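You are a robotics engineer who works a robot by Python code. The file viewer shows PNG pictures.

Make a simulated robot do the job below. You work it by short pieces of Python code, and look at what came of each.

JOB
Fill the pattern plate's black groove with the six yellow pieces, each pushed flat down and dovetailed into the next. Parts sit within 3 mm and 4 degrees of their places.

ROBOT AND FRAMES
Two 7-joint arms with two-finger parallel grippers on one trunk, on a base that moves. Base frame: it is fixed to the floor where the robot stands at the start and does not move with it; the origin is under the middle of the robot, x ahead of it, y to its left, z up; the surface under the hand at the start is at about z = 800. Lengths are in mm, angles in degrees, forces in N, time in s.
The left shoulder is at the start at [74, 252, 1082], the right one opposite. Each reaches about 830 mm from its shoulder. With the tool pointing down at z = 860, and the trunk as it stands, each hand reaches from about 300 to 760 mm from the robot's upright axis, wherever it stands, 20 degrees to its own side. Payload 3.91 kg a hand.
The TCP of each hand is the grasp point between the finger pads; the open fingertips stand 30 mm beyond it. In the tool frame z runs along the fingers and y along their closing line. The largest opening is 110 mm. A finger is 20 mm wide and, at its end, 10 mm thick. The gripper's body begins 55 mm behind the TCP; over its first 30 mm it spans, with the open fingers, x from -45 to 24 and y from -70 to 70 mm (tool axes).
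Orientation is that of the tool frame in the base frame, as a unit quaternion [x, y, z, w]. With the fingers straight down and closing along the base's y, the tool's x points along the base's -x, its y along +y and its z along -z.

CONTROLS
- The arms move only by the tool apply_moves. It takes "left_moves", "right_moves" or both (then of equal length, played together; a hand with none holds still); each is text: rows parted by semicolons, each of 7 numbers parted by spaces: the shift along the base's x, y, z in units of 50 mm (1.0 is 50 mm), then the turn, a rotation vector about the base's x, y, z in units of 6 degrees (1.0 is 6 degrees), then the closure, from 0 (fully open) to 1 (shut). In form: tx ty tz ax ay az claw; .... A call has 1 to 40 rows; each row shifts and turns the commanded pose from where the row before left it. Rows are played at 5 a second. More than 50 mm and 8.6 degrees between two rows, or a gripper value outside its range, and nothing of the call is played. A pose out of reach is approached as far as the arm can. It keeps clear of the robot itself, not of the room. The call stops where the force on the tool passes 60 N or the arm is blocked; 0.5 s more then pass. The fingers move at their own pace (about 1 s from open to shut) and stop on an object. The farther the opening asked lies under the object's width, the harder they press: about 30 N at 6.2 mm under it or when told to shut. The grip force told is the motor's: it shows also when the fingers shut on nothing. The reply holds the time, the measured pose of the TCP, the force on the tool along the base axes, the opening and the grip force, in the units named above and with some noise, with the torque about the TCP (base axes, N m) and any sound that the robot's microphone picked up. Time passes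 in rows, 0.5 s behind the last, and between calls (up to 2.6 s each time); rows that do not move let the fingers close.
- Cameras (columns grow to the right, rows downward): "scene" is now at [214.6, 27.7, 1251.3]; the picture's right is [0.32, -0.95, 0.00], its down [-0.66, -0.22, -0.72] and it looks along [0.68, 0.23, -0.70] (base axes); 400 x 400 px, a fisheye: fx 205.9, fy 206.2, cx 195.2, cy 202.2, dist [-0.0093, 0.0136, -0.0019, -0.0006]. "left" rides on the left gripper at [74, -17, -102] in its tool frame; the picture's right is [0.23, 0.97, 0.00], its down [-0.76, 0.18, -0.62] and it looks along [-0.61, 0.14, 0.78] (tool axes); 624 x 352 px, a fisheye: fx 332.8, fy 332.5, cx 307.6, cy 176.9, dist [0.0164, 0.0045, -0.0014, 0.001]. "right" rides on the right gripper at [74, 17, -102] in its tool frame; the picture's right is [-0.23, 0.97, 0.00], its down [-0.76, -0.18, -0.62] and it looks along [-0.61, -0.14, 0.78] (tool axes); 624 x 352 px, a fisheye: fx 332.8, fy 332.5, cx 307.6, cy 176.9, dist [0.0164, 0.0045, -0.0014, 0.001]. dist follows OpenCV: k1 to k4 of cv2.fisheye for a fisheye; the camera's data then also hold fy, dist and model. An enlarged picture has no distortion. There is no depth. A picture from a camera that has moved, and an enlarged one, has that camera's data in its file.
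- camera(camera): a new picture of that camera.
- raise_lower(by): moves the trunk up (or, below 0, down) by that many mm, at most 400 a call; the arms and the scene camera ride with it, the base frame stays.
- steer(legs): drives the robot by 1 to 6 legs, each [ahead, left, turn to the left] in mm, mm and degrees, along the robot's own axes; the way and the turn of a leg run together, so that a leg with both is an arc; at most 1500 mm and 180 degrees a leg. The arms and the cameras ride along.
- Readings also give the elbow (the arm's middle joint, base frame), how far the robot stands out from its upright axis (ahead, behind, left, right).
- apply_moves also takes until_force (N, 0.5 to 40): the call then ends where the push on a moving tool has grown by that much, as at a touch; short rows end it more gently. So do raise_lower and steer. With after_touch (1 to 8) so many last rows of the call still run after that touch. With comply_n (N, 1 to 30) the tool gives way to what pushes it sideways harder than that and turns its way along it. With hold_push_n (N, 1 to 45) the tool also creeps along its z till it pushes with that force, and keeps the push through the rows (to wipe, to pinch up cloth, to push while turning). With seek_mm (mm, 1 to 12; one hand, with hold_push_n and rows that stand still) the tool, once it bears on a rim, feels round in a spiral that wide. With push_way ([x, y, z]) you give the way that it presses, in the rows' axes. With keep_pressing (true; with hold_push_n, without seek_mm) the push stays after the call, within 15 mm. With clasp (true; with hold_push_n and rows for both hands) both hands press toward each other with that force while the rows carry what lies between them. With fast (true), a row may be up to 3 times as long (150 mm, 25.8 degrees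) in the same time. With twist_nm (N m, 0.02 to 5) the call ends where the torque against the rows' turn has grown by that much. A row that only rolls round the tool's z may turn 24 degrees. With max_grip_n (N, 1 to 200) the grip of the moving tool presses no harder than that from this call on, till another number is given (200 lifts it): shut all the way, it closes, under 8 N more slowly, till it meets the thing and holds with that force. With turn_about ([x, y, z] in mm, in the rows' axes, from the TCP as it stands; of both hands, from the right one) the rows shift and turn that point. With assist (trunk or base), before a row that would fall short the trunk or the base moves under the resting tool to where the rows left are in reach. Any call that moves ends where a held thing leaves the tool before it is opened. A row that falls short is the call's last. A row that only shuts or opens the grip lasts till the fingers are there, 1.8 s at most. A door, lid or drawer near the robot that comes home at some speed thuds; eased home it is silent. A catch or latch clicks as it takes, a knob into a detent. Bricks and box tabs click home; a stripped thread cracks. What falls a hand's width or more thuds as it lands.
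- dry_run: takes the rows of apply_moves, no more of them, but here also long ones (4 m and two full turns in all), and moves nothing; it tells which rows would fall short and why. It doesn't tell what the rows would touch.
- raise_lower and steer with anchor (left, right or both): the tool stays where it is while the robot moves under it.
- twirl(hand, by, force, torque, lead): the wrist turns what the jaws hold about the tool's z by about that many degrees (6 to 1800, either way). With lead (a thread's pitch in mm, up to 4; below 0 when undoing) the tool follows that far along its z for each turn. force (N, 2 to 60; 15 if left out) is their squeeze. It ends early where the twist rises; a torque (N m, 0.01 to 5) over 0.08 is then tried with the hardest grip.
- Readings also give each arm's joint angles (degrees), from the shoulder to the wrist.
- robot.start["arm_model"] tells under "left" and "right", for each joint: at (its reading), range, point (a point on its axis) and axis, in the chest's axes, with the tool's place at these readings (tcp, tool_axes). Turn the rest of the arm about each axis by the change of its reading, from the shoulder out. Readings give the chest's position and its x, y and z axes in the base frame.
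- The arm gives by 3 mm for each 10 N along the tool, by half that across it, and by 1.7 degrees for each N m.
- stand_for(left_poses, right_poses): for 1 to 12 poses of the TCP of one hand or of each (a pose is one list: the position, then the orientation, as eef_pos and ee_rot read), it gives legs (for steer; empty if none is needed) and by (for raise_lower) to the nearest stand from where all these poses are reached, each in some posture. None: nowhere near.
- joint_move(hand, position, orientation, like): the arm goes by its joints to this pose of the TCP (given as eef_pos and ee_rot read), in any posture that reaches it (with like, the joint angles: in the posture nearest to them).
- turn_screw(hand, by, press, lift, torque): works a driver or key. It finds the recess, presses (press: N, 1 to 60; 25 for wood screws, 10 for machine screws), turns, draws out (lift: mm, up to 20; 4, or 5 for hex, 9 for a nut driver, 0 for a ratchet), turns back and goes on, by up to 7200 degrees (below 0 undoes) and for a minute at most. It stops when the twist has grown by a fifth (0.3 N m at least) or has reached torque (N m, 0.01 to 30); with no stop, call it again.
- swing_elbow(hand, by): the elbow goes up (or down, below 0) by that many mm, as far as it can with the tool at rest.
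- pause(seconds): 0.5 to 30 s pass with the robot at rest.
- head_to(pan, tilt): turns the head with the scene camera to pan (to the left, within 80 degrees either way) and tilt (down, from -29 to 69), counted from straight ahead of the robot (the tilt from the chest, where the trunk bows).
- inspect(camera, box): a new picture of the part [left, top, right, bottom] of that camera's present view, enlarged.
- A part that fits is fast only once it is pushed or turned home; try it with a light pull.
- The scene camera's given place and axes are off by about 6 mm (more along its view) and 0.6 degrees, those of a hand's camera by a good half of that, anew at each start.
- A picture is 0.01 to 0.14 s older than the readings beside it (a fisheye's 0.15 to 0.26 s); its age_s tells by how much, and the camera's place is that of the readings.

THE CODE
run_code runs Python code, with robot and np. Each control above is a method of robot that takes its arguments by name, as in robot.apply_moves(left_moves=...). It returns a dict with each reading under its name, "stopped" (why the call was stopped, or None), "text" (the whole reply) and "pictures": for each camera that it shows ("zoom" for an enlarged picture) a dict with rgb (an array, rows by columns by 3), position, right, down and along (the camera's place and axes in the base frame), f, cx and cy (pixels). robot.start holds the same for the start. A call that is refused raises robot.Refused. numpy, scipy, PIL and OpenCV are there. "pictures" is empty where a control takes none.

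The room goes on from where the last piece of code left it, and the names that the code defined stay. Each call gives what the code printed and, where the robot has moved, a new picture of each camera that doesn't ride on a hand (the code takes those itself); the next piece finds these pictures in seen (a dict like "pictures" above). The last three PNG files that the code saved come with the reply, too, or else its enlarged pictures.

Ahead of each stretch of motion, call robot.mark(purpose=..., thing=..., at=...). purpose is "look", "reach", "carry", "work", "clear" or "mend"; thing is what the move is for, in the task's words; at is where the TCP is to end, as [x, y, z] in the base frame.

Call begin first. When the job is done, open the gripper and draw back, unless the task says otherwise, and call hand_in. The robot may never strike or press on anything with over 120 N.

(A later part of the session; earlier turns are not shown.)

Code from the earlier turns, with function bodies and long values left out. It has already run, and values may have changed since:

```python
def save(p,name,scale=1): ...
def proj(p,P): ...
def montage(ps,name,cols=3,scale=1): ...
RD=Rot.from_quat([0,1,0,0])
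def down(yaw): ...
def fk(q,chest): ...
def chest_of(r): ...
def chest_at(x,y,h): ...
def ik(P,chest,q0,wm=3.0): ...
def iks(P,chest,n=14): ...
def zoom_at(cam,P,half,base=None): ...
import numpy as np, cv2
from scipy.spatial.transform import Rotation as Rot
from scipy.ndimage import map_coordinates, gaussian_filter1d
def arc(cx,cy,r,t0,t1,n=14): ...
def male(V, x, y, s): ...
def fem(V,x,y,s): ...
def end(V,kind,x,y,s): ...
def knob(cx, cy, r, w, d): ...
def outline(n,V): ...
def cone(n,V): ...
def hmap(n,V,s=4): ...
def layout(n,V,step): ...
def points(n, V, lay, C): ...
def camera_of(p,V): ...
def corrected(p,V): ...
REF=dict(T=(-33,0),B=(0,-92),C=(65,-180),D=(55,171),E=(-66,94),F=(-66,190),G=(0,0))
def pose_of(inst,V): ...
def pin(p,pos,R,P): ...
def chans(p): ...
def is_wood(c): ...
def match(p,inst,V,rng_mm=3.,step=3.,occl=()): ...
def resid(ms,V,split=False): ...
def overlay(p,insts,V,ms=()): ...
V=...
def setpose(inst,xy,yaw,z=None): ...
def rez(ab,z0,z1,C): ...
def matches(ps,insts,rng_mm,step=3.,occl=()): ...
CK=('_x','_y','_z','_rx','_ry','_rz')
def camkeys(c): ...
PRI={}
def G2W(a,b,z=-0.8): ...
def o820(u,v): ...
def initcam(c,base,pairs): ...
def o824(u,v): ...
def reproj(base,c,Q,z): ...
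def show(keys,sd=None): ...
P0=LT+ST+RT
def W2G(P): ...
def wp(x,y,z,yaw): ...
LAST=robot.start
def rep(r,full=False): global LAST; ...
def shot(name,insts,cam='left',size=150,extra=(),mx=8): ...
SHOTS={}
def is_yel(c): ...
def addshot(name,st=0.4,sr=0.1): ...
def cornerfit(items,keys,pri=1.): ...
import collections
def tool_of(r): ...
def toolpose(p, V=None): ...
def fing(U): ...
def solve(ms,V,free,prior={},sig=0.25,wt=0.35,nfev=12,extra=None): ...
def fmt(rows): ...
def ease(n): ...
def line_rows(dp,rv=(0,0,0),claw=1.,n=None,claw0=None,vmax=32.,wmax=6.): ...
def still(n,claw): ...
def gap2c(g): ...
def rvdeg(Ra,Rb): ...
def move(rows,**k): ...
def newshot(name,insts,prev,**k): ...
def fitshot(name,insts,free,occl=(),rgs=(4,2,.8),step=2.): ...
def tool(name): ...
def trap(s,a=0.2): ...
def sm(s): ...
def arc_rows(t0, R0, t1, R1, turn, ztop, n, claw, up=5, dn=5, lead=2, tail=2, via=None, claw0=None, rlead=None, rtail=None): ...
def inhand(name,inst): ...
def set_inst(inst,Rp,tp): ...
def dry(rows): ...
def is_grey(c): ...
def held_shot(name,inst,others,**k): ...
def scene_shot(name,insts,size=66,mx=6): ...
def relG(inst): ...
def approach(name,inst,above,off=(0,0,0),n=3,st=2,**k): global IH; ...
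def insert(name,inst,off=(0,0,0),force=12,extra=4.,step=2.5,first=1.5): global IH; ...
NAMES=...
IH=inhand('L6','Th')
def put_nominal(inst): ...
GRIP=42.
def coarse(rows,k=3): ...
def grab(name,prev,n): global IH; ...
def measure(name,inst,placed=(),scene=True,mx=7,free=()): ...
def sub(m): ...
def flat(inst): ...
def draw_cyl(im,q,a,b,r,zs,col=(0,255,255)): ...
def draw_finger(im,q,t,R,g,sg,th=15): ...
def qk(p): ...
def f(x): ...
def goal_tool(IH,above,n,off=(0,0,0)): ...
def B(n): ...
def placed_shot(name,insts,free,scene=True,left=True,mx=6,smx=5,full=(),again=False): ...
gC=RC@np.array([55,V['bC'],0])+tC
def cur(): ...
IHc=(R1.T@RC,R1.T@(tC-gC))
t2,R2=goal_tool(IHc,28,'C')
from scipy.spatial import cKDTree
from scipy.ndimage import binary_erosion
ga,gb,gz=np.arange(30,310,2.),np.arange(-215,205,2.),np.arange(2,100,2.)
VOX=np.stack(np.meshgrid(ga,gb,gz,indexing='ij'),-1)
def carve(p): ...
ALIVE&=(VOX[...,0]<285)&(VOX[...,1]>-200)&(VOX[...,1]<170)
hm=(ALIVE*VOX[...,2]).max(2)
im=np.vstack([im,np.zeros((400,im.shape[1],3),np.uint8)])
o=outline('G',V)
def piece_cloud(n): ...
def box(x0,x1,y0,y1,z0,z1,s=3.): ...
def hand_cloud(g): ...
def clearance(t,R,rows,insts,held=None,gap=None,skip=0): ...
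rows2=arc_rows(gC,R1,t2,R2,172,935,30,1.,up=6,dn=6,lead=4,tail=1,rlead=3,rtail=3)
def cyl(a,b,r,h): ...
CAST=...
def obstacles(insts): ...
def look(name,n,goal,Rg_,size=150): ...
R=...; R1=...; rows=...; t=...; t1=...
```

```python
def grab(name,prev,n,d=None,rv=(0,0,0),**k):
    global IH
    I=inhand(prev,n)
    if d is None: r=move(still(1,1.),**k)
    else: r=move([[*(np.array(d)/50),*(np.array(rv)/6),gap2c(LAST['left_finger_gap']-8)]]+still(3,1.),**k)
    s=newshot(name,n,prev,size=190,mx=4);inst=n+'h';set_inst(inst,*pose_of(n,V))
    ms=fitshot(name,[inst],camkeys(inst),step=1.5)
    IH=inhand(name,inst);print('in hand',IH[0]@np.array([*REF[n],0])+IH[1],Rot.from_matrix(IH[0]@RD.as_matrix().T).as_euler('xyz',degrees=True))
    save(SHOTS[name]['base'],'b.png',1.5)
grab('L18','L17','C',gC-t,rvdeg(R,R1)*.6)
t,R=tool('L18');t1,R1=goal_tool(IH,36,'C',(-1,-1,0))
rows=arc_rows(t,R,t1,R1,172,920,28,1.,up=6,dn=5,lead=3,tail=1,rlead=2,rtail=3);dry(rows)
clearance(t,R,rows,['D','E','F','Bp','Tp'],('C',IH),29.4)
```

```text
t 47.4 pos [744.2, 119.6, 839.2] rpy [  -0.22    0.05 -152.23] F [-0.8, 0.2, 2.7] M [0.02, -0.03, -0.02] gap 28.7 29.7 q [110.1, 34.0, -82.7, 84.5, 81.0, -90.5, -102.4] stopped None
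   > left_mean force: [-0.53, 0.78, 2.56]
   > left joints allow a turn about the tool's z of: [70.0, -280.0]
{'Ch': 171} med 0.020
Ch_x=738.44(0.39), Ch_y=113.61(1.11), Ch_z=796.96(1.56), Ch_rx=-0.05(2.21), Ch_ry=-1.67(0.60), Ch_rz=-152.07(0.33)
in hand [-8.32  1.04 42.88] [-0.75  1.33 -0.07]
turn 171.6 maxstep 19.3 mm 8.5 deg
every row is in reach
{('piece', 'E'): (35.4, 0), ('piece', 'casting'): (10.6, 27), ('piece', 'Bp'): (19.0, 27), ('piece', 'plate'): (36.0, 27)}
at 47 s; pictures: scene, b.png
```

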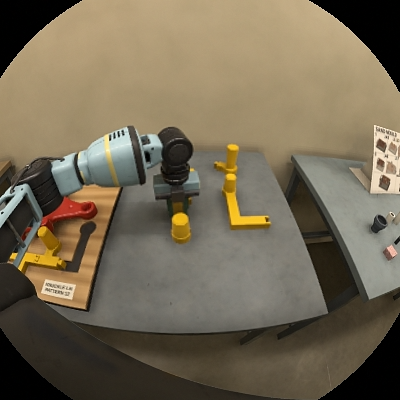

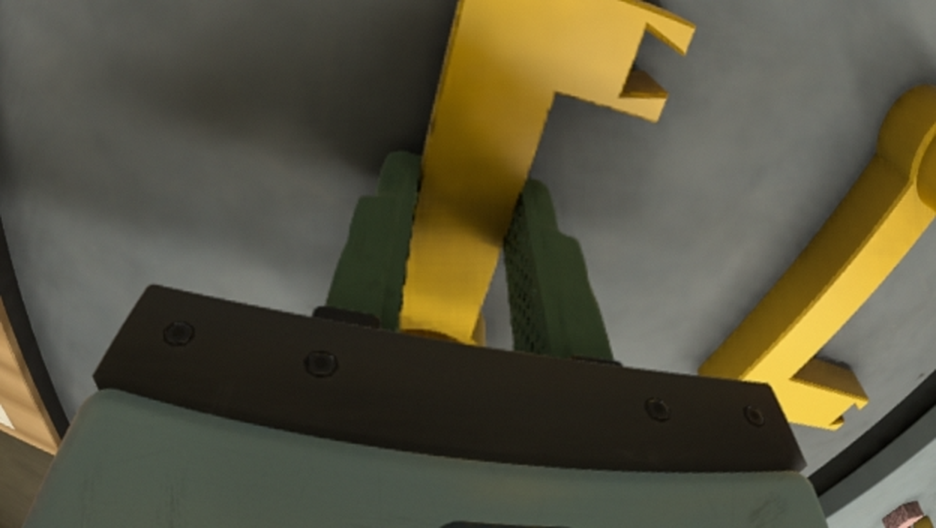

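```python
def refit_flat(name,n):
    global IH
    inst=n+'h';set_inst(inst,*pose_of(n,V));PRI[inst+'_rx']=PRI[inst+'_ry']=(0,.15)
    ms=fitshot(name,[inst],camkeys(inst),step=1.5);del PRI[inst+'_rx'],PRI[inst+'_ry']
    IH=inhand(name,inst);print('in hand',IH[0]@np.array([*REF[n],0])+IH[1],Rot.from_matrix(IH[0]@RD.as_matrix().T).as_euler('xyz',degrees=True));return ms
ms=refit_flat('L18','C');montage([overlay(p,['Ch'],V,ms) for p in SHOTS['L18']['tiles'][:4]],'m0.png',2,.8)
t,R=tool('L18');t1,R1=goal_tool(IH,36,'C',(-1,-1,0))
rows=arc_rows(t,R,t1,R1,172,920,29,1.,up=6,dn=5,lead=3,tail=1,rlead=2,rtail=3);dry(rows)
robot.mark(purpose="carry",thing=NAMES['C'],at=list(map(float,goal_tool(IH,-7,'C')[0])))
r=move(rows+still(2,1.))
ms=measure('L19','Ch',['Tp','Bp'])
save(SHOTS['L19']['base'],'b.png',2);montage([overlay(p,['Ch','Bp','G'],V,ms) for p in SHOTS['SL19']['tiles'][:6]],'m1.png',3,1.2)
```

```text
{'Ch': 158} med 0.020
Ch_x=737.77(0.19), Ch_y=114.03(0.42), Ch_z=798.60(1.15), Ch_rx=0.00(0.15), Ch_ry=-0.02(0.15), Ch_rz=-152.47(0.17)
in hand [-8.72  0.36 41.24] [ 0.06 -0.11  0.34]
turn 172.0 maxstep 19.3 mm 8.1 deg
every row is in reach
t 53.7 pos [527.4, 318.2, 897.2] rpy [-0.19  0.26 19.11] F [-0.9, -0.3, -2.7] M [-0.05, 0.04, -0.01] gap 28.7 29.7 q [105.9, 87.3, -73.8, 129.7, 90.6, -91.5, 61.4] stopped None
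   > left_mean force: [-0.04, -0.28, -1.41]
   > left joints allow a turn about the tool's z of: [230.0, -110.0]
{'G': 120, 'Tp': 131, 'Bp': 91} med 0.057
L19_x=0.33(0.42), L19_y=-0.72(0.16), L19_z=0.35(0.31), L19_rx=0.15(0.05), L19_ry=-0.08(0.13), L19_rz=-0.17(0.05)
{'G': 307} med 0.099
SL19_x=0.93(1.00), SL19_y=-0.90(0.31), SL19_z=-1.36(1.07), SL19_rx=0.06(0.07), SL19_ry=0.13(0.10), SL19_rz=0.06(0.05)
{('left', 'G'): (93, 0.07), ('left', 'Tp'): (131, 0.05), ('left', 'Bp'): (91, 0.05), ('scene', 'G'): (394, 0.11), ('scene', 'Tp'): (115, 0.15), ('scene', 'Bp'): (142, 0.34), ('left', 'Ch'): (124, 0.08), ('scene', 'Ch'): (146, 0.07)}
Ch_x=535.56(0.23), Ch_y=322.25(0.39), Ch_z=855.58(0.44), Ch_rx=-0.44(0.52), Ch_ry=0.60(0.34), Ch_rz=19.01(0.20)
in hand [-8.63  0.17 41.01] [0.34 0.47 0.03]
REL Ch [-1.5  -0.31 35.17] [-0.22  0.71 -0.51]
at 54 s; pictures: scene, m0.png, b.png, m1.png
```

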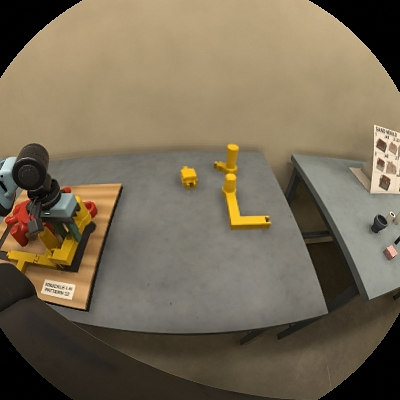

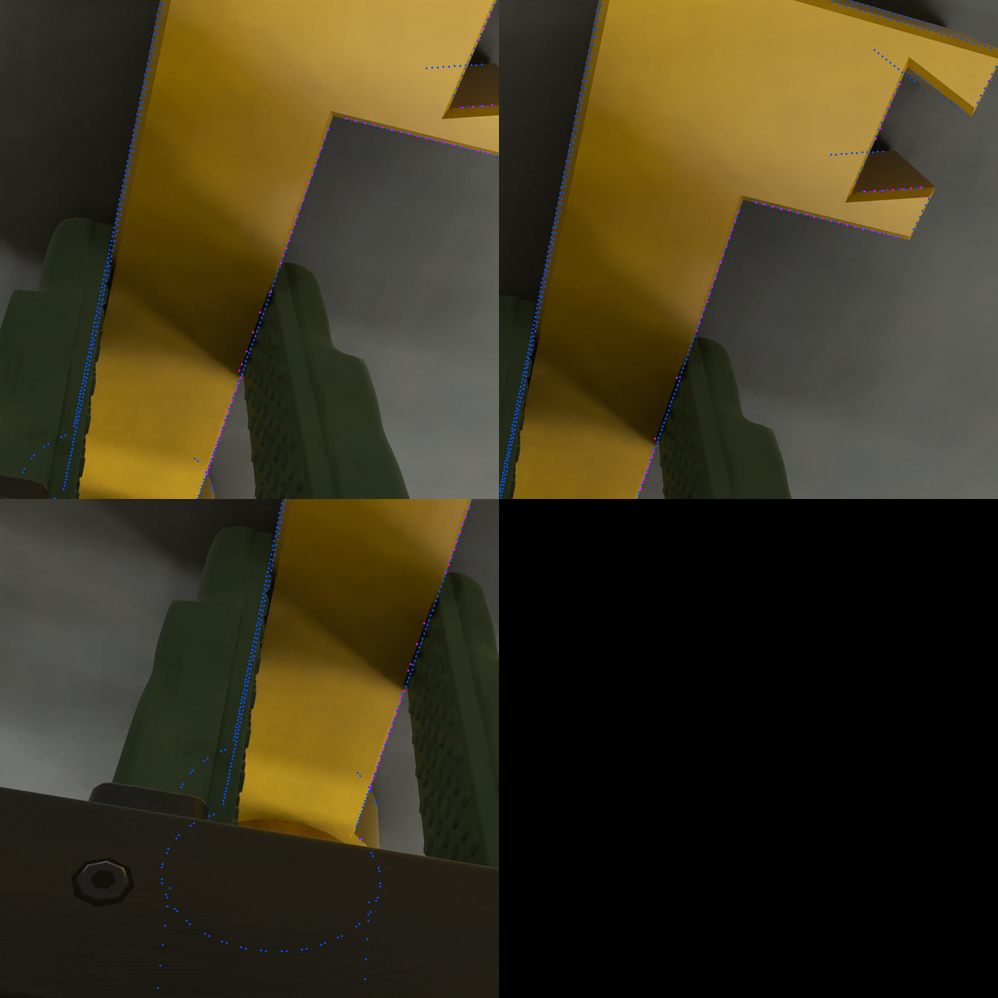

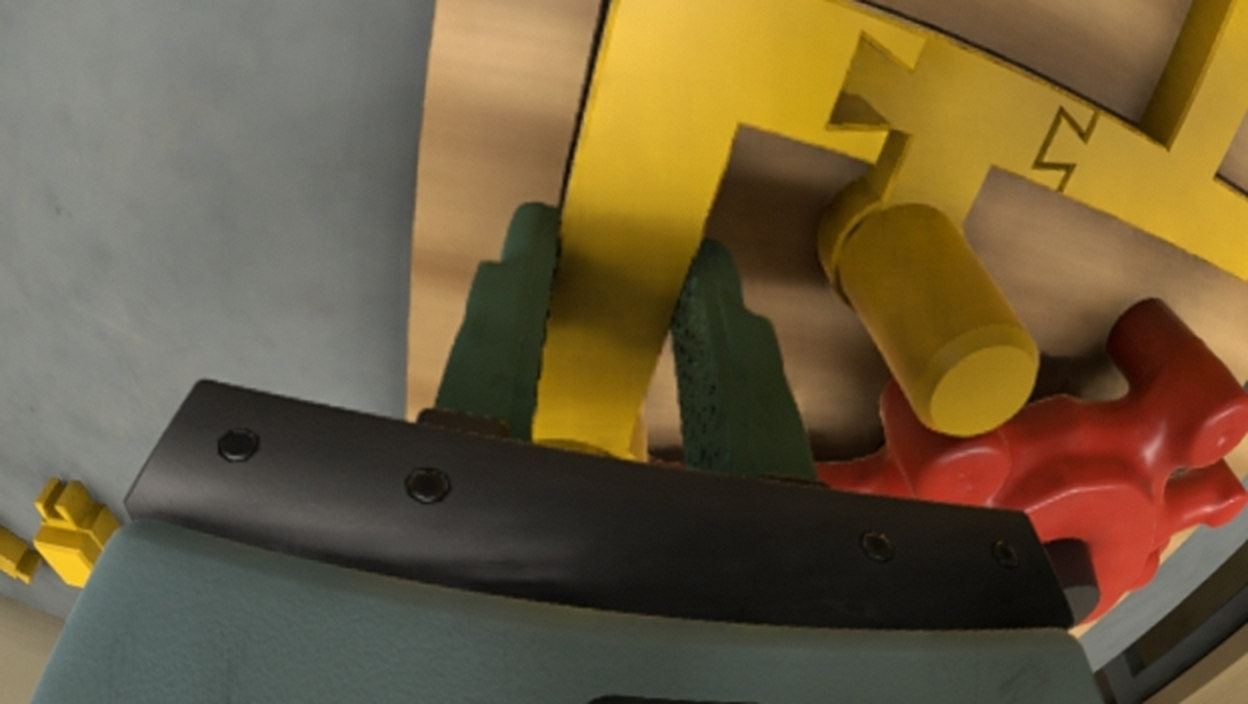

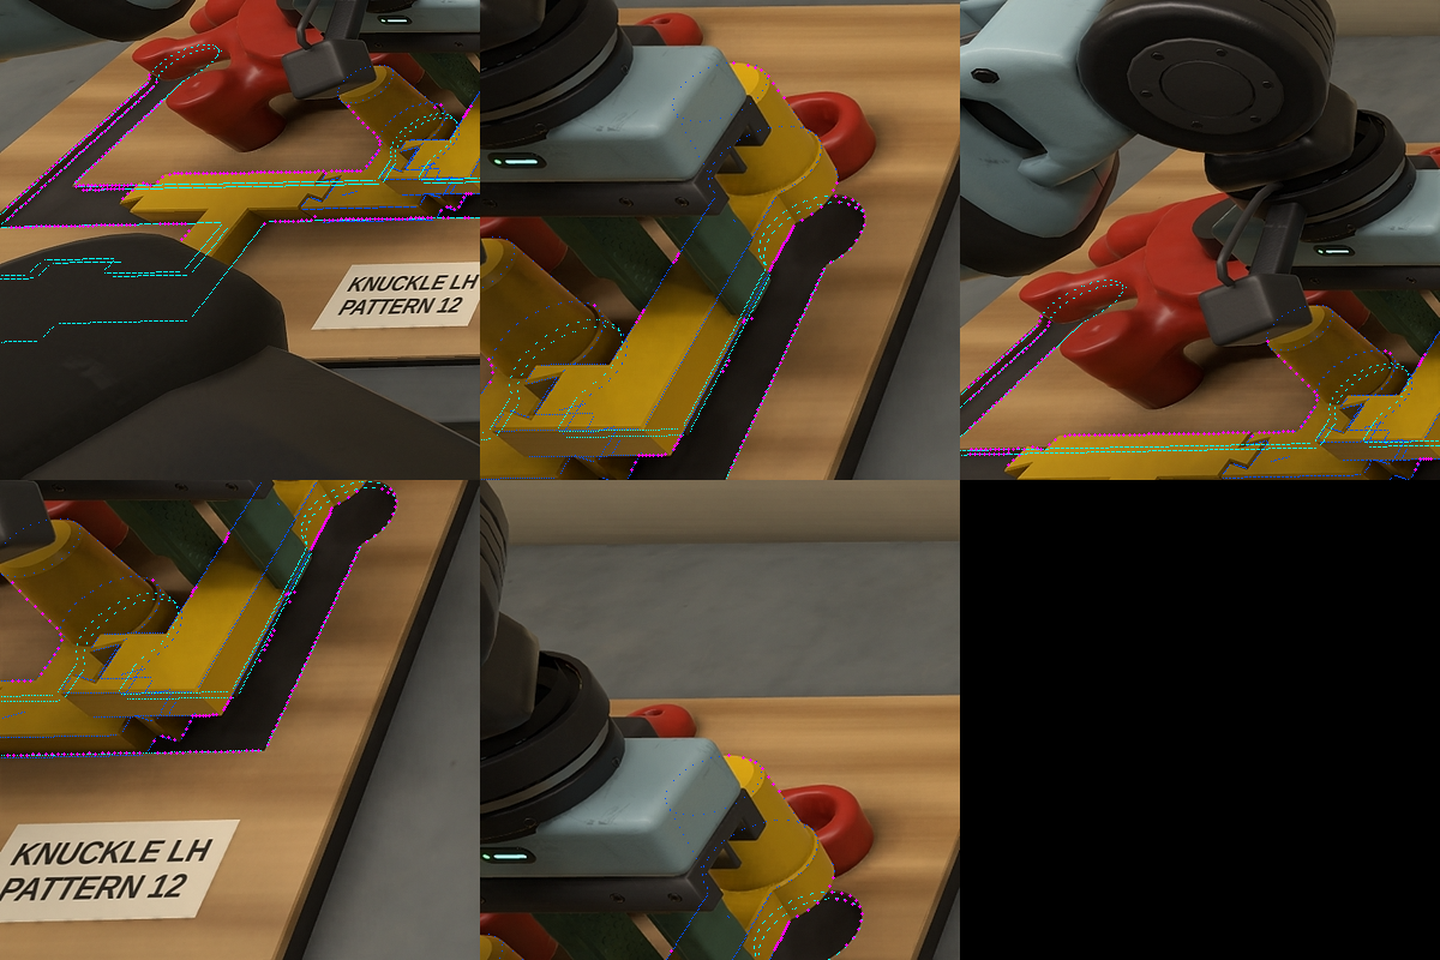

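```python
def points3(n,V,lay):
    o=outline(n,V);d=np.roll(o,-1,0)-o;I,F=lay;p=o[I]+d[I]*F[:,None];t=d[I]/np.linalg.norm(d[I],axis=1)[:,None];nn=np.c_[t[:,1],-t[:,0]];N=len(p)
    return np.c_[p-nn*V['bv'],np.full(N,V['H'])],np.c_[t,np.zeros(N)],np.c_[nn,np.zeros(N)]
V['bv']=1.2
def match3(p,inst,V,rng_mm=.45,step=1.5,occl=()):
    n=inst[0];pos,Rc=camera_of(p,V);R,t=pose_of(inst,V);C=R.T@(pos-t);lay=layout(n,V,step);P,T,O=points3(n,V,lay)
    S=((C-P)*O).sum(1)/(C[2]-V['H']);W=P@R.T+t;uv=pin(p,pos,Rc,W);h,w=p['rgb'].shape[:2]
    ok=(uv[:,0]>6)&(uv[:,1]>6)&(uv[:,0]<w-7)&(uv[:,1]<h-7)&(S>-.45)&(((W-pos)@Rc)[:,2]>10)
    if not ok.any(): return None
    for oi in set(occl)|{inst}:
        R2,t2=pose_of(oi,V);f=hmap(oi[0],V)
        for off in (-1,1):
            Q=(W+off*O@R.T+[0,0,.5]-t2)@R2;dv=R2.T@(pos-t2)-Q;dv/=np.linalg.norm(dv,axis=1)[:,None]
            X=Q[:,None]+dv[:,None]*np.arange(1.5,200,1.5)[None,:,None];ok&=~(((X[...,2]<f(X))&(X[...,2]>0)).any(1))
    idx=np.where(ok)[0]
    if not len(idx): return None
    u=uv[idx];tt=pin(p,pos,Rc,W[idx]+0.2*T[idx]@R.T)-u;tt/=np.linalg.norm(tt,axis=1)[:,None];nn=np.c_[tt[:,1],-tt[:,0]]
    oo=pin(p,pos,Rc,W[idx]+0.2*O[idx]@R.T)-u;sc=(nn*oo).sum(1)/.2;nn*=np.sign(sc)[:,None];sc=abs(sc)
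    M=int(np.ceil(rng_mm*np.median(sc)))+4;s=np.arange(-M,M+1.);a=chans(p);prof=0
    for k in (-2,0,2):
        X=(u[:,None]+nn[:,None]*s[None,:,None]+tt[:,None]*k).astype(np.float32);prof=prof+cv2.remap(a,X[...,0],X[...,1],cv2.INTER_LINEAR,borderMode=cv2.BORDER_REPLICATE)/3
    keep=[];off=[];m=np.arange(4,len(s)-4)
    for j in range(len(idx)):
        if sc[j]*(1+S[idx[j]])<3.5: continue
        c=prof[j];g=-np.gradient(gaussian_filter1d(np.log(c[:,0]+8)*100,.7));gm=np.where(is_yel(c[m-3])&is_yel(c[m+2])&(g[m]>=g[m-1])&(g[m]>=g[m+1])&(g[m]<22),g[m],0);b=gm.argmax()
        if gm[b]<3: continue
        b=m[b];den=g[b-1]-2*g[b]+g[b+1];keep.append(j);off.append(s[b]+(0.5*(g[b-1]-g[b+1])/den if den<0 else 0))
    if not keep: return None
    keep=np.array(keep);off=np.array(off)
    return dict(p=p,inst=inst,lay=lay,idx=idx[keep],uv=u[keep]+nn[keep]*off[:,None],n=nn[keep],sc=sc[keep],K=np.full(len(keep),3),sil=np.zeros(len(keep),bool),k3=True)
def resid(ms,V,split=False):
    out=[];cache={}
    for m in ms:
        p=m['p'];key=(p['cam'],p.get('shot'),m['inst'],len(m['lay'][0]),m.get('k3'))
        if key not in cache:
            pos,Rc=camera_of(p,V);R,t=pose_of(m['inst'],V)
            cache[key]=(pos,Rc,(points3(m['inst'][0],V,m['lay']) if m.get('k3') else points(m['inst'][0],V,m['lay'],R.T@(pos-t)))[0]@R.T+t)
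        pos,Rc,W=cache[key]
        out.append(((m['uv']-pin(p,pos,Rc,W[m['idx']]))*m['n']).sum(1)/m['sc'])
    return out if split else np.concatenate(out)
def matches3(ps,insts,occl=()): return [m for p in ps if p['cam']=='left' for i in insts for m in [match3(p,i,V,occl=occl)] if m]
def refine(name,inst,placed,free=(),dims=(),scene=True):
    tl=SHOTS[name]['tiles']+(SHOTS['S'+name]['tiles'] if scene else []);occ=[inst]+list(placed)
    fr=camkeys(name)+camkeys(inst)+(camkeys('S'+name) if scene else [])+list(dims)
    for i in free: fr+=[i+'_x',i+'_y',i+'_rz']
    pri=dict(PRI);pri.update({k:(V[k],.3) for k in dims});pri.update({i+k:(V[i+k],.3) for i in free for k in ('_x','_y','_rz')})
    def ex(U):
        t,R=toolpose(SHOTS[name]['base'],U);Rp,tp=pose_of(inst,U)
        return np.degrees(Rot.from_matrix(R.T@Rp@IH0[0].T).as_rotvec())/IHS
    for it in range(2):
        ms=matches(tl,['G']+list(placed),.6,3.,occ)+matches(tl,[inst],.6,1.5,occ)
        ms=[sub(m) if m['p']['cam']=='scene' else m for m in ms];ms=[m for m in ms if len(m['idx'])]+matches3(tl,occ,occ)
        sd=solve(ms,V,fr,pri,extra=ex)
    rs=resid(ms,V,True);d=collections.defaultdict(list)
    for m,x in zip(ms,rs): d[m['p']['cam'][0]+m['inst']+('3' if m.get('k3') else '')]+=list(x)
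    print({k:(len(x),round(float(np.median(x)),2),round(float(np.median(np.abs(x))),2)) for k,x in d.items()});show(camkeys(inst)+list(dims),sd)
    I=inhand(name,inst);print('in hand',I[0]@np.array([*REF[inst[0]],0])+I[1],Rot.from_matrix(I[0]@RD.as_matrix().T).as_euler('xyz',degrees=True))
    for i in [inst]+list(free): print('REL',i,*relG(i))
    return ms
def at(inst,a,b,z=0.):
    R,t=pose_of(inst,V);return W2G(R@np.array([a,b,z])+t)-[a,b,0]
IH0=IH;IHS=np.array([.3,.6,.3])
ms=refine('L19','Ch',['Tp','Bp'],free=['Tp','Bp'])
print('B tenon',at('Bp',0,-141,24))
r=approach('L19','Ch',19.,(0.05,-.4,0),n=4)
_=measure('L20','Ch',['Tp','Bp']);ms=refine('L20','Ch',['Tp','Bp'],free=['Tp','Bp'],dims=['C1'])
print('B tenon',at('Bp',0,-141,24),'C socket',at('Ch',0,-141),'C riser',at('Ch',128,-180))
save(zoom_at('left',G2W(0,-141,22),50),'z.png',1.2);save(zoom_at('scene',G2W(50,-165,20),32),'z2.png',2)
```

```text
{'lG': (115, 0.1, 0.12), 'lTp': (131, 0.09, 0.09), 'lBp': (91, -0.01, 0.03), 'sG': (399, -0.01, 0.11), 'sTp': (114, -0.1, 0.13), 'sBp': (142, -0.3, 0.31), 'lCh': (127, -0.05, 0.05), 'sCh': (142, -0.06, 0.09), 'lCh3': (208, 0.22, 0.22), 'lTp3': (197, 0.01, 0.04), 'lBp3': (97, 0.1, 0.11)}
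Ch_x=535.66(0.22), Ch_y=322.25(0.26), Ch_z=855.76(0.32), Ch_rx=-0.21(0.26), Ch_ry=0.52(0.23), Ch_rz=18.84(0.13)
in hand [-8.54  0.33 41.05] [0.13 0.34 0.24]
REL Ch [-1.41 -0.33 35.35] [-0.03  0.56 -0.67]
REL Tp [ 0.3  -0.83 -6.97] [ 0.    0.   -0.15]
REL Bp [ 0.35 -1.   -6.97] [0.   0.   0.16]
B tenon [ 0.49 -1.   17.03]
delta [  1.06   0.16 -16.44] [ 0.22 -0.52  0.67]
t 55.0 pos [527.7, 317.9, 880.5] rpy [-0.08 -0.45 20.15] F [-0.9, -0.3, -1.8] M [-0.03, 0.02, 0.01] gap 28.7 29.5 q [103.8, 87.5, -75.1, 129.9, 87.7, -88.5, 62.6] stopped None
   > left_mean force: [0.0, 0.08, -1.49]
   > left joints allow a turn about the tool's z of: [230.0, -110.0]
{'G': 47, 'Tp': 105, 'Bp': 88} med 0.071
L20_x=-0.29(0.53), L20_y=-1.22(0.29), L20_z=-0.48(0.60), L20_rx=0.24(0.07), L20_ry=0.01(0.18), L20_rz=-0.13(0.06)
{'G': 307} med 0.088
SL20_x=1.24(0.96), SL20_y=-0.85(0.32), SL20_z=-1.69(1.13), SL20_rx=0.08(0.07), SL20_ry=0.14(0.11), SL20_rz=0.07(0.04)
{('left', 'G'): (42, 0.05), ('left', 'Tp'): (105, 0.07), ('left', 'Bp'): (88, 0.07), ('scene', 'G'): (400, 0.09), ('scene', 'Tp'): (141, 0.14), ('scene', 'Bp'): (151, 0.38), ('left', 'Ch'): (125, 0.07), ('scene', 'Ch'): (238, 0.08)}
Ch_x=536.77(0.23), Ch_y=322.87(0.49), Ch_z=838.28(0.58), Ch_rx=-0.62(0.65), Ch_ry=-0.18(0.38), Ch_rz=19.99(0.21)
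in hand [-8.41 -0.08 40.53] [0.84 0.54 0.11]
REL Ch [-0.15 -0.12 17.87] [-0.65  0.04  0.48]
{'lG': (41, 0.1, 0.1), 'lTp': (104, 0.04, 0.07), 'lBp': (88, -0.05, 0.07), 'sG': (400, -0.03, 0.09), 'sTp': (141, -0.1, 0.14), 'sBp': (152, -0.41, 0.42), 'lCh': (127, -0.06, 0.06), 'sCh': (238, -0.04, 0.08), 'lCh3': (217, 0.22, 0.22), 'lTp3': (161, -0.01, 0.05), 'lBp3': (117, 0.07, 0.09)}
Ch_x=536.80(0.18), Ch_y=323.09(0.37), Ch_z=838.31(0.45), Ch_rx=0.04(0.27), Ch_ry=-0.13(0.22), Ch_rz=19.91(0.13), C1=-135.68(0.19)
in hand [-8.47  0.26 40.78] [0.17 0.33 0.23]
REL Ch [-0.05  0.07 17.9 ] [-0.   -0.13  0.4 ]
REL Tp [ 0.28 -0.9  -6.97] [ 0.    0.   -0.12]
REL Bp [ 0.44 -1.   -6.97] [0.   0.   0.27]
B tenon [ 0.67 -1.   17.03] C socket [-0.32 -0.38 17.75] C riser [-0.05  0.51 18.05]
at 55 s; pictures: scene, z.png, z2.png
```

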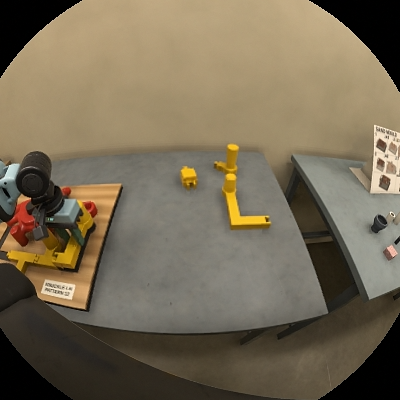

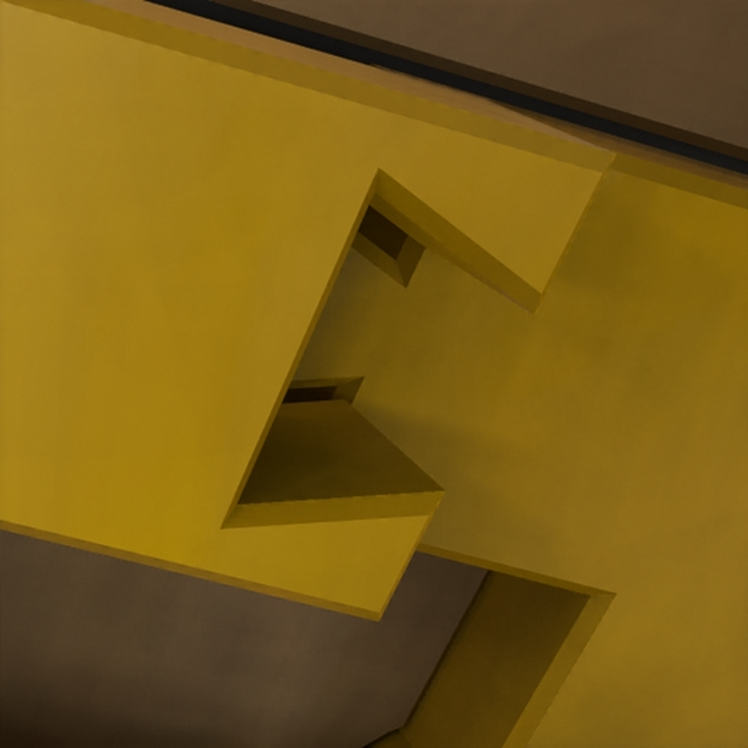

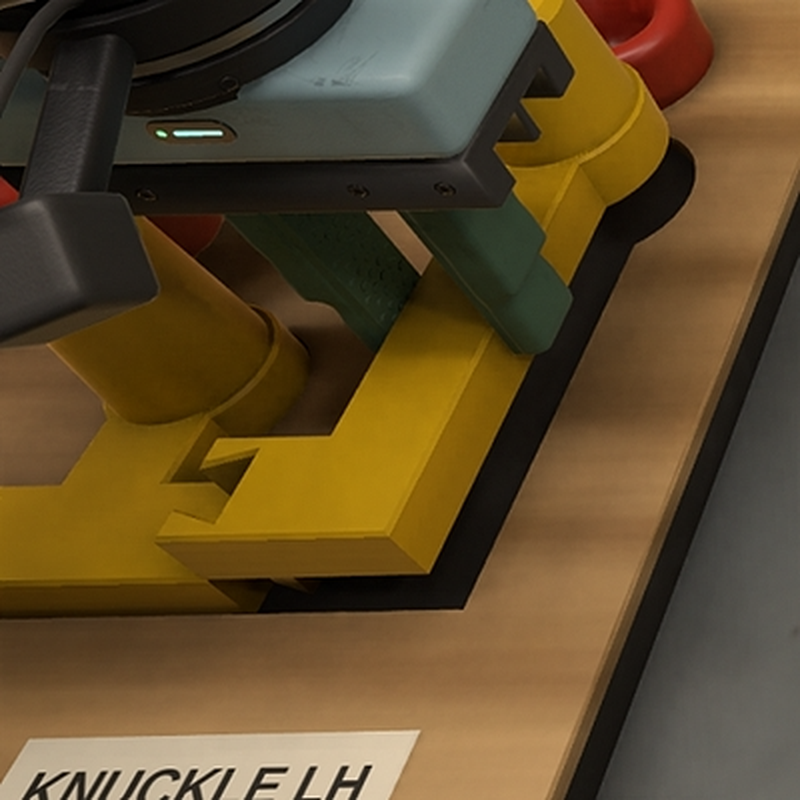

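```python
ms=refine('L20','Ch',['Tp','Bp'],free=['Tp','Bp'],dims=['C1','bv'])
print('B tenon',at('Bp',0,-141,24),'C socket',at('Ch',0,-141),'C riser',at('Ch',128,-180))
r=insert('L20','Ch',(0.35,-.4,0.1),force=9,extra=1.8,step=3.,first=.6)
IH0=IH
_=measure('L21','Ch',['Tp','Bp']);ms=refine('L21','Ch',['Tp','Bp'],free=['Tp','Bp'])
print('C socket',at('Ch',0,-141),'C riser',at('Ch',128,-180))
save(SHOTS['L21']['base'],'b.png',2);save(zoom_at('scene',G2W(50,-165,10),32),'z2.png',2)
```

```text
{'lG': (42, 0.11, 0.11), 'lTp': (104, -0.01, 0.1), 'lBp': (88, 0.0, 0.06), 'sG': (400, -0.03, 0.09), 'sTp': (140, -0.12, 0.14), 'sBp': (150, -0.44, 0.45), 'lCh': (124, -0.07, 0.07), 'sCh': (240, -0.05, 0.08), 'lCh3': (216, 0.04, 0.06), 'lTp3': (161, -0.03, 0.07), 'lBp3': (115, 0.0, 0.03)}
Ch_x=536.84(0.17), Ch_y=322.82(0.36), Ch_z=838.62(0.43), Ch_rx=0.02(0.27), Ch_ry=-0.22(0.23), Ch_rz=19.87(0.13), C1=-135.61(0.17), bv=1.03(0.04)
in hand [-8.53  0.32 41.11] [0.14 0.37 0.28]
REL Ch [-0.1  -0.2  18.21] [-0.05 -0.21  0.36]
REL Tp [ 0.3  -0.82 -6.97] [ 0.    0.   -0.08]
REL Bp [ 0.47 -0.98 -6.97] [0.   0.   0.25]
B tenon [ 0.68 -0.98 17.03] C socket [-0.34 -0.6  17.93] C riser [-0.11  0.19 18.44]
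delta [  0.63  -0.01 -25.15] [-0.02  0.22 -0.26] seat z reading 855.345712242267
t 57.6 pos [527.6, 318.7, 855.2] rpy [-0.15 -0.21 19.81] F [-1.7, 0.0, -0.4] M [0.0, -0.03, 0.01] gap 28.7 30.8 q [100.7, 86.9, -76.9, 129.3, 84.5, -85.1, 62.4] stopped None
   > left_mean force: [0.66, 1.55, 1.08]
   > left joints allow a turn about the tool's z of: [230.0, -110.0]
{'Tp': 62, 'Bp': 120} med 0.066
L21_x=0.65(0.67), L21_y=-0.75(0.68), L21_z=-0.15(0.93), L21_rx=0.07(0.32), L21_ry=-0.34(0.28), L21_rz=0.07(0.12)
{'G': 173} med 0.131
SL21_x=0.50(1.76), SL21_y=0.46(1.76), SL21_z=-1.48(1.75), SL21_rx=0.02(0.11), SL21_ry=0.08(0.16), SL21_rz=0.06(0.14)
{('left', 'G'): (1, 0.14), ('left', 'Tp'): (61, 0.09), ('left', 'Bp'): (117, 0.05), ('scene', 'G'): (232, 0.19), ('scene', 'Tp'): (143, 0.27), ('scene', 'Bp'): (162, 0.73), ('left', 'Ch'): (121, 0.06), ('scene', 'Ch'): (321, 0.19)}
Ch_x=539.86(0.29), Ch_y=324.33(0.57), Ch_z=810.88(0.88), Ch_rx=0.22(0.67), Ch_ry=-3.19(0.49), Ch_rz=19.09(0.23)
in hand [-10.62   0.6   43.4 ] [ 0.72 -2.3   0.93]
REL Ch [ 3.24  0.22 -9.54] [-0.85 -3.09 -0.42]
{'lG': (9, 0.02, 0.06), 'lTp': (63, -0.02, 0.09), 'lBp': (119, 0.0, 0.09), 'sG': (233, -0.13, 0.17), 'sTp': (141, -0.2, 0.26), 'sBp': (157, -0.78, 0.78), 'lCh': (116, -0.17, 0.17), 'sCh': (302, -0.25, 0.26), 'lCh3': (126, 0.07, 0.1), 'lTp3': (102, -0.1, 0.15), 'lBp3': (186, -0.01, 0.03)}
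Ch_x=539.64(0.32), Ch_y=325.27(0.45), Ch_z=808.99(0.67), Ch_rx=0.64(0.32), Ch_ry=-1.51(0.33), Ch_rz=19.84(0.17)
in hand [-10.6   1.5  45.4] [ 0.23 -0.86  0.45]
REL Ch [  3.35   1.18 -11.43] [ 0.1  -1.64  0.33]
REL Tp [ 0.12 -0.84 -6.97] [ 0.    0.   -0.02]
REL Bp [ 0.62 -0.87 -6.97] [0.   0.   0.41]
C socket [  3.15   0.81 -13.22] C riser [ 3.33  1.54 -9.63]
at 58 s; pictures: scene, b.png, z2.png
```

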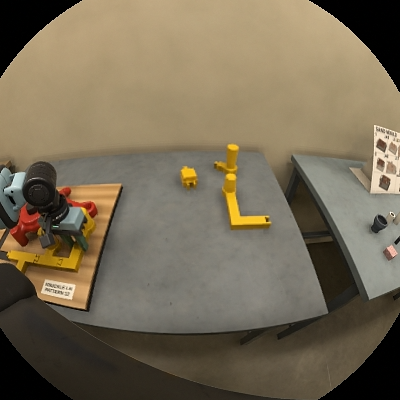

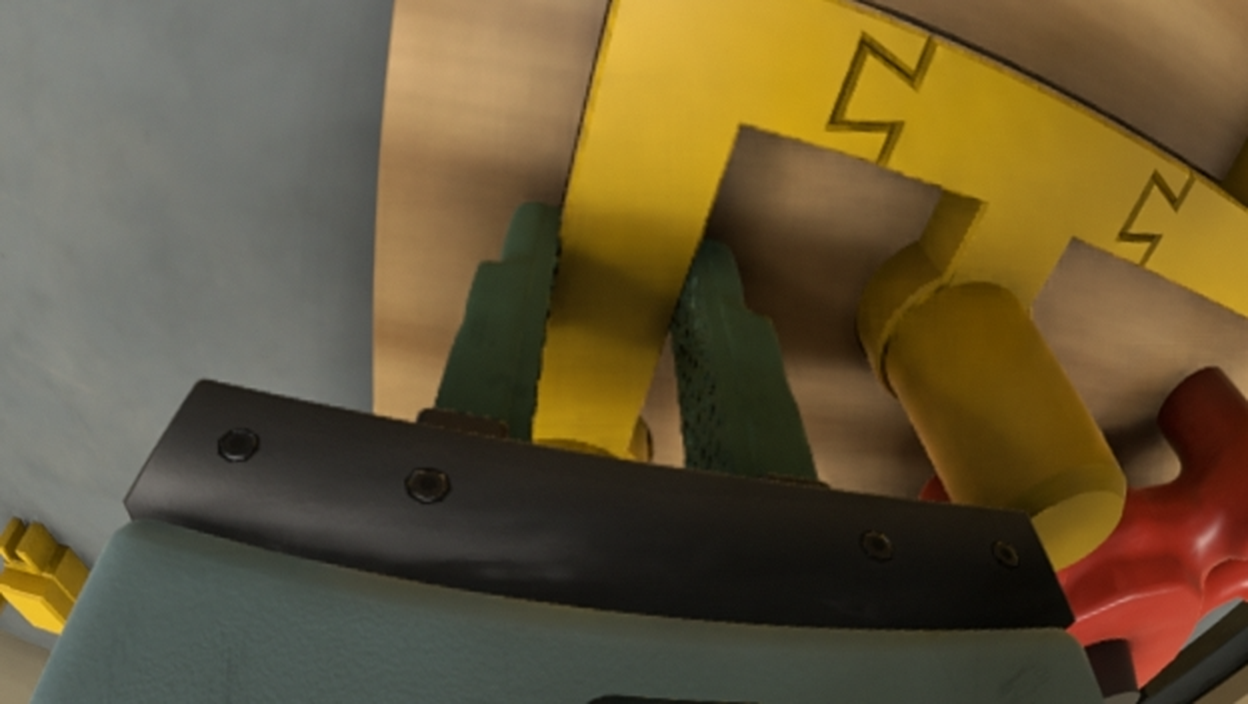

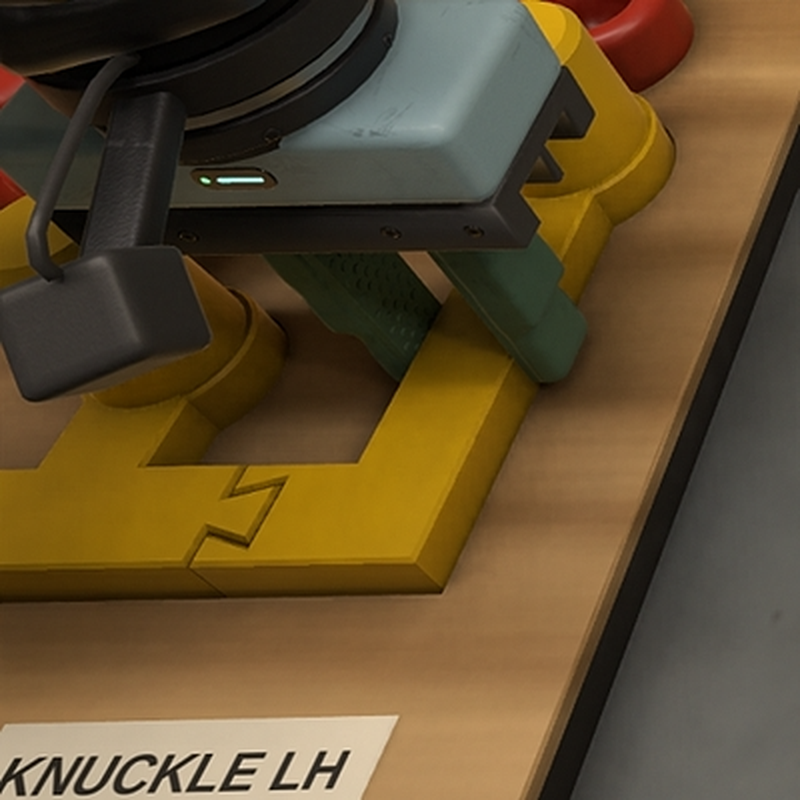

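```python
def matches(ps,insts,rng_mm,step=3.,occl=()):
    out=[]
    for p in ps:
        for i in insts:
            m=match(p,i,V,rng_mm,step,occl)
            if not m: continue
            if len(i)>1 and V.get(i+'_z',0)>V['G_z']-14 and V[i+'_z']<V['G_z']-1:
                k=m['K']!=1;m={**m,**{q:m[q][k] for q in ('idx','uv','n','sc','K','sil')}}
            if len(m['idx']): out.append(m)
    return out
for k in CK: V['SL21'+k]=V['SL20'+k]
t,R=tool('L21');set_inst('Ch',R@IH0[0],t+R@IH0[1])
for _ in range(2): ms=refine('L21','Ch',['Tp','Bp'],free=['Tp','Bp'])
print('C socket',at('Ch',0,-141),'C riser',at('Ch',128,-180))
RD_,tD=pose_of('D',V);gD=RD_@np.array([38,V['bD'],0])+tD;gD[2]=V['zt']+GRIP;R1=down(V['D_rz']).as_matrix()
set_inst('Cp',*pose_of('Ch',V));flat('Cp')
t,R=tool('L21');t1=np.array([gD[0],gD[1],915]);c52=gap2c(52)
rows=arc_rows(t,R,t1,R1,0,930,16,c52,up=5,dn=6,lead=2,tail=0)+still(2,c52)
IHd=(R1.T@RD_,R1.T@(tD-gD));t2,R2=goal_tool(IHd,60,'D');print(gD,t2)
rows2=arc_rows(gD,R1,t2,R2,0,975,30,1.,up=8,dn=6,lead=2,tail=2)
dry(coarse(rows)+[[0,0,-1.5,0,0,0,.5]]+coarse(rows2)+[[0,0,-1.35,0,0,0,1]])
clearance(t,R,rows+line_rows(gD-t1,claw=c52,n=4),['D','E','F','Bp','Tp','Cp'])
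clearance(gD,R1,rows2,['E','F','Bp','Tp','Cp'],('D',IHd),29.4)
clearance(t2,R2,line_rows([0,0,-67],n=6),['Bp','Tp','Cp'],('D',IHd),50)
```

```text
{'lTp': (64, -0.04, 0.05), 'lBp': (120, 0.02, 0.1), 'sG': (233, -0.02, 0.13), 'sTp': (114, 0.02, 0.07), 'sBp': (67, 0.0, 0.08), 'lCh': (123, -0.11, 0.11), 'sCh': (102, -0.03, 0.07), 'lCh3': (176, 0.07, 0.08), 'lTp3': (102, -0.03, 0.05), 'lBp3': (188, 0.0, 0.04)}
Ch_x=537.59(0.34), Ch_y=322.74(0.46), Ch_z=813.34(0.52), Ch_rx=0.09(0.34), Ch_ry=-0.08(0.36), Ch_rz=19.70(0.17)
in hand [-8.55  0.29 41.09] [0.15 0.45 0.32]
REL Ch [ 0.57 -0.51 -7.07] [ 0.06 -0.1   0.18]
REL Tp [ 0.33 -0.8  -6.97] [ 0.    0.   -0.02]
REL Bp [ 0.47 -0.87 -6.97] [0.   0.   0.18]
{'lTp': (64, -0.04, 0.05), 'lBp': (120, 0.01, 0.1), 'sG': (232, -0.02, 0.12), 'sTp': (114, 0.01, 0.06), 'sBp': (67, 0.01, 0.09), 'lCh': (135, -0.11, 0.11), 'sCh': (102, -0.02, 0.06), 'lCh3': (176, 0.06, 0.07), 'lTp3': (102, -0.04, 0.05), 'lBp3': (189, 0.0, 0.04)}
Ch_x=537.48(0.34), Ch_y=322.63(0.46), Ch_z=813.40(0.52), Ch_rx=0.08(0.34), Ch_ry=-0.06(0.36), Ch_rz=19.65(0.17)
in hand [-8.54  0.28 41.06] [0.14 0.46 0.32]
REL Ch [ 0.43 -0.59 -7.02] [ 0.06 -0.08  0.13]
REL Tp [ 0.34 -0.77 -6.97] [ 0.    0.   -0.04]
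REL Bp [ 0.41 -0.86 -6.97] [0.   0.   0.12]
C socket [ 0.34 -0.74 -7.07] C riser [ 0.43 -0.44 -6.92]
turn -0.4 maxstep 44.9 mm 0.1 deg
[794.99 -31.53 839.51] [394.4  644.23 922.41]
turn -0.0 maxstep 43.2 mm 0.0 deg
every row is in reach
{('hand', 'plate'): (5.8, 0), ('hand', 'Bp'): (15.9, 0), ('hand', 'Cp'): (11.2, 0), ('hand', 'D'): (11.3, 21)}
{('piece', 'Bp'): (35.3, 17), ('piece', 'casting'): (9.9, 29)}
{('piece', 'casting'): (7.0, 5), ('piece', 'Tp'): (0.3, 5), ('piece', 'plate'): (0.6, 5), ('hand', 'plate'): (3.1, 5), ('hand', 'casting'): (38.9, 5)}
at 58 s; pictures: scene
```

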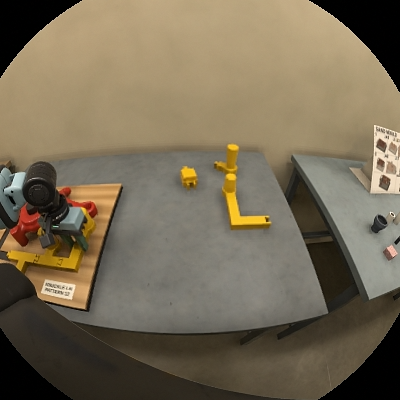

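```python
robot.mark(purpose="clear",thing=NAMES['C'],at=[528,319,925])
r=move(still(1,c52))
robot.mark(purpose="reach",thing=NAMES['D'],at=list(map(float,gD)))
r=move(rows)
look('L22','D',gD,R1)
```

```text
t 58.6 pos [527.4, 319.8, 852.3] rpy [-0.15 -0.21 19.81] F [0.5, 0.7, 0.3] M [-0.01, -0.04, 0.02] gap 51.7 0.1 q [100.6, 86.9, -77.0, 129.2, 84.4, -84.9, 62.4] stopped None
   > left_mean force: [0.08, 0.5, 1.2]
   > left joints allow a turn about the tool's z of: [230.0, -110.0]
t 62.3 pos [794.6, -30.0, 915.8] rpy [-0.05  0.36 19.58] F [0.3, -0.3, 0.8] M [-0.02, 0.02, 0.01] gap 51.7 0.1 q [118.5, 6.0, -80.0, 55.0, 82.8, -96.5, 67.9] stopped None
   > left_mean force: [0.14, 0.13, 0.06]
   > left joints allow a turn about the tool's z of: [240.0, -100.0]
{'D': 220} med 0.134
L22_x=-1.75(1.16), L22_y=-1.43(1.21), L22_z=3.74(1.23), L22_rx=-0.47(0.32), L22_ry=0.38(0.33), L22_rz=0.15(0.10)
to go [  3.75   1.17 -78.31] [ 0.73 -0.73 -0.17]
at 62 s; pictures: scene, b.png, m1.png
```

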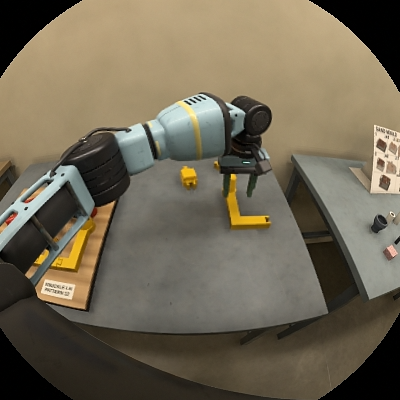

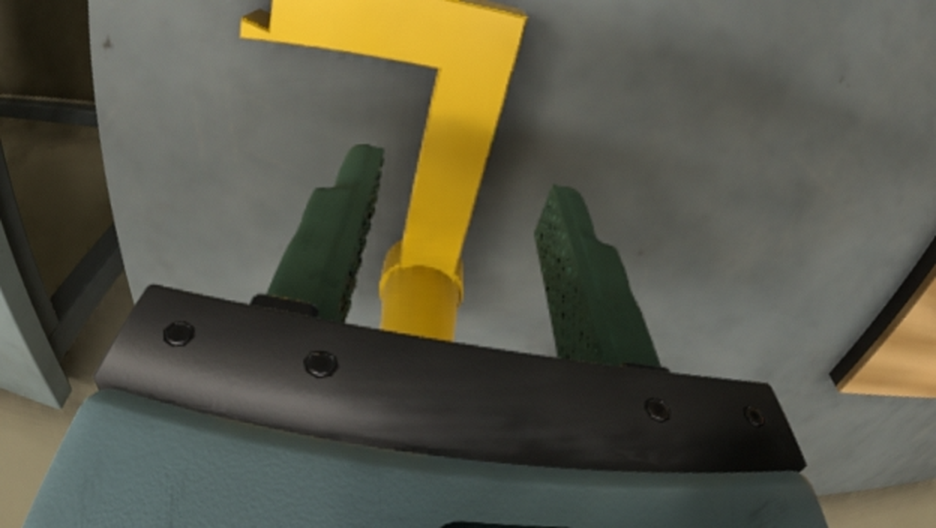

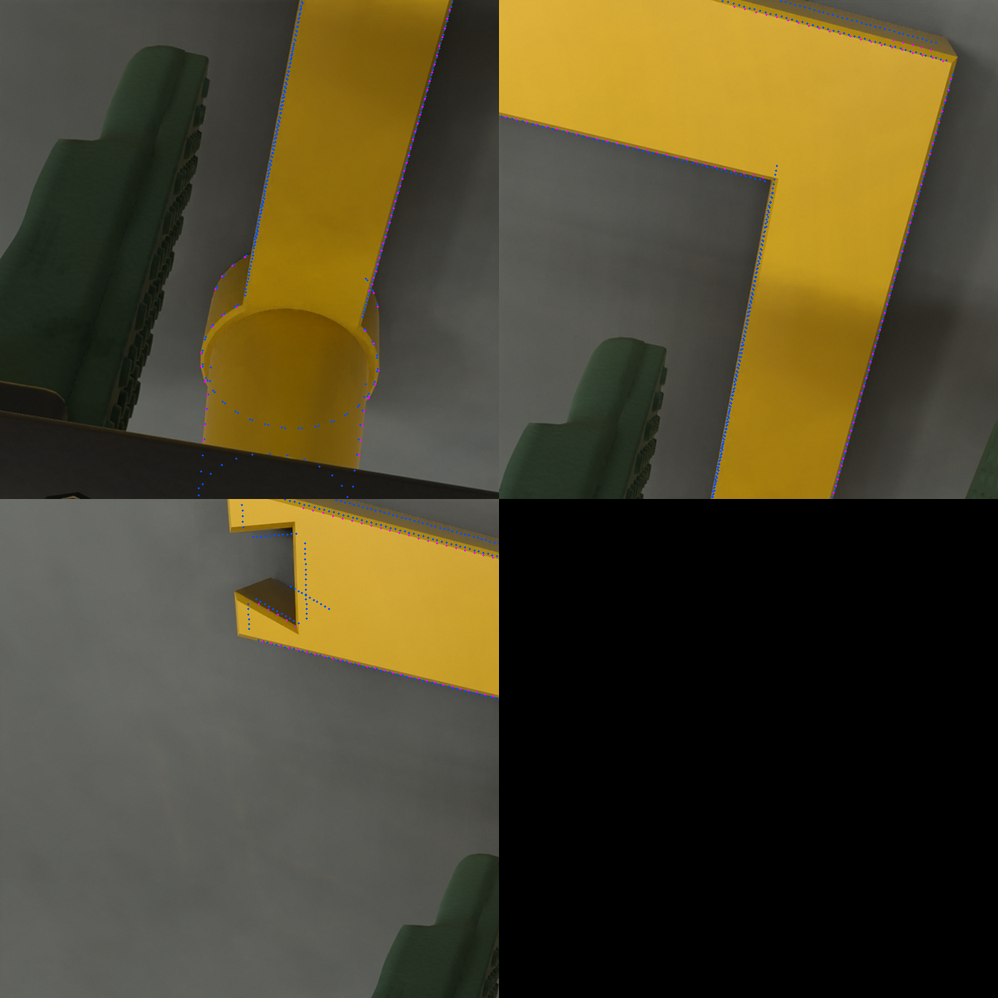

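```python
def bestfit(name,insts,starts,occl=(),rgs=(2.,1.,.6)):
    res=[]
    for st in starts:
        for k,x in zip(CK,list(st)+[0,0,0]): V[name+k]=float(x)
        for rg in rgs:
            ms=matches(SHOTS[name]['tiles'],insts,rg,2.,occl);solve(ms,V,camkeys(name),PRI,sig=max(.25,rg/4))
        r=resid(ms,V);res.append(((abs(r)<.15).sum(),len(r),[V[k] for k in camkeys(name)]))
    for x in res: print(x[0],x[1],np.array(x[2]))
    V.update(zip(camkeys(name),max(res)[2]))
    ms=matches(SHOTS[name]['tiles'],insts,.6,2.,occl)+matches3(SHOTS[name]['tiles'],[i for i in insts if i!='G'],occl);sd=solve(ms,V,camkeys(name),PRI);show(sd,sd);print(np.median(abs(resid(ms,V))));return ms
ms=bestfit('L22','D',[(0,0,0),(-1.5,0,-1),(0,-1,-2),(-2,-1,0)])
t,R=tool('L22');print('to go',gD-t,rvdeg(R,R1))
montage([overlay(p,'D',V,ms) for p in SHOTS['L22']['tiles'][:4]],'m1.png',3,.8)
```

```text
178 185 [-1.71 -1.94 -0.87  0.07  0.07 -0.08]
178 185 [-1.71 -1.94 -0.87  0.07  0.07 -0.08]
178 185 [-1.71 -1.94 -0.87  0.07  0.07 -0.08]
178 186 [-1.72 -1.96 -0.87  0.07  0.06 -0.09]
L22_x=-1.80(1.01), L22_y=-2.39(1.00), L22_z=-1.06(0.55), L22_rx=0.15(0.26), L22_ry=0.05(0.29), L22_rz=-0.06(0.07)
0.09492807411513435
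to go [  3.04   1.25 -74.31] [ 0.1  -0.4   0.04]
at 62 s; pictures: m1.png
```

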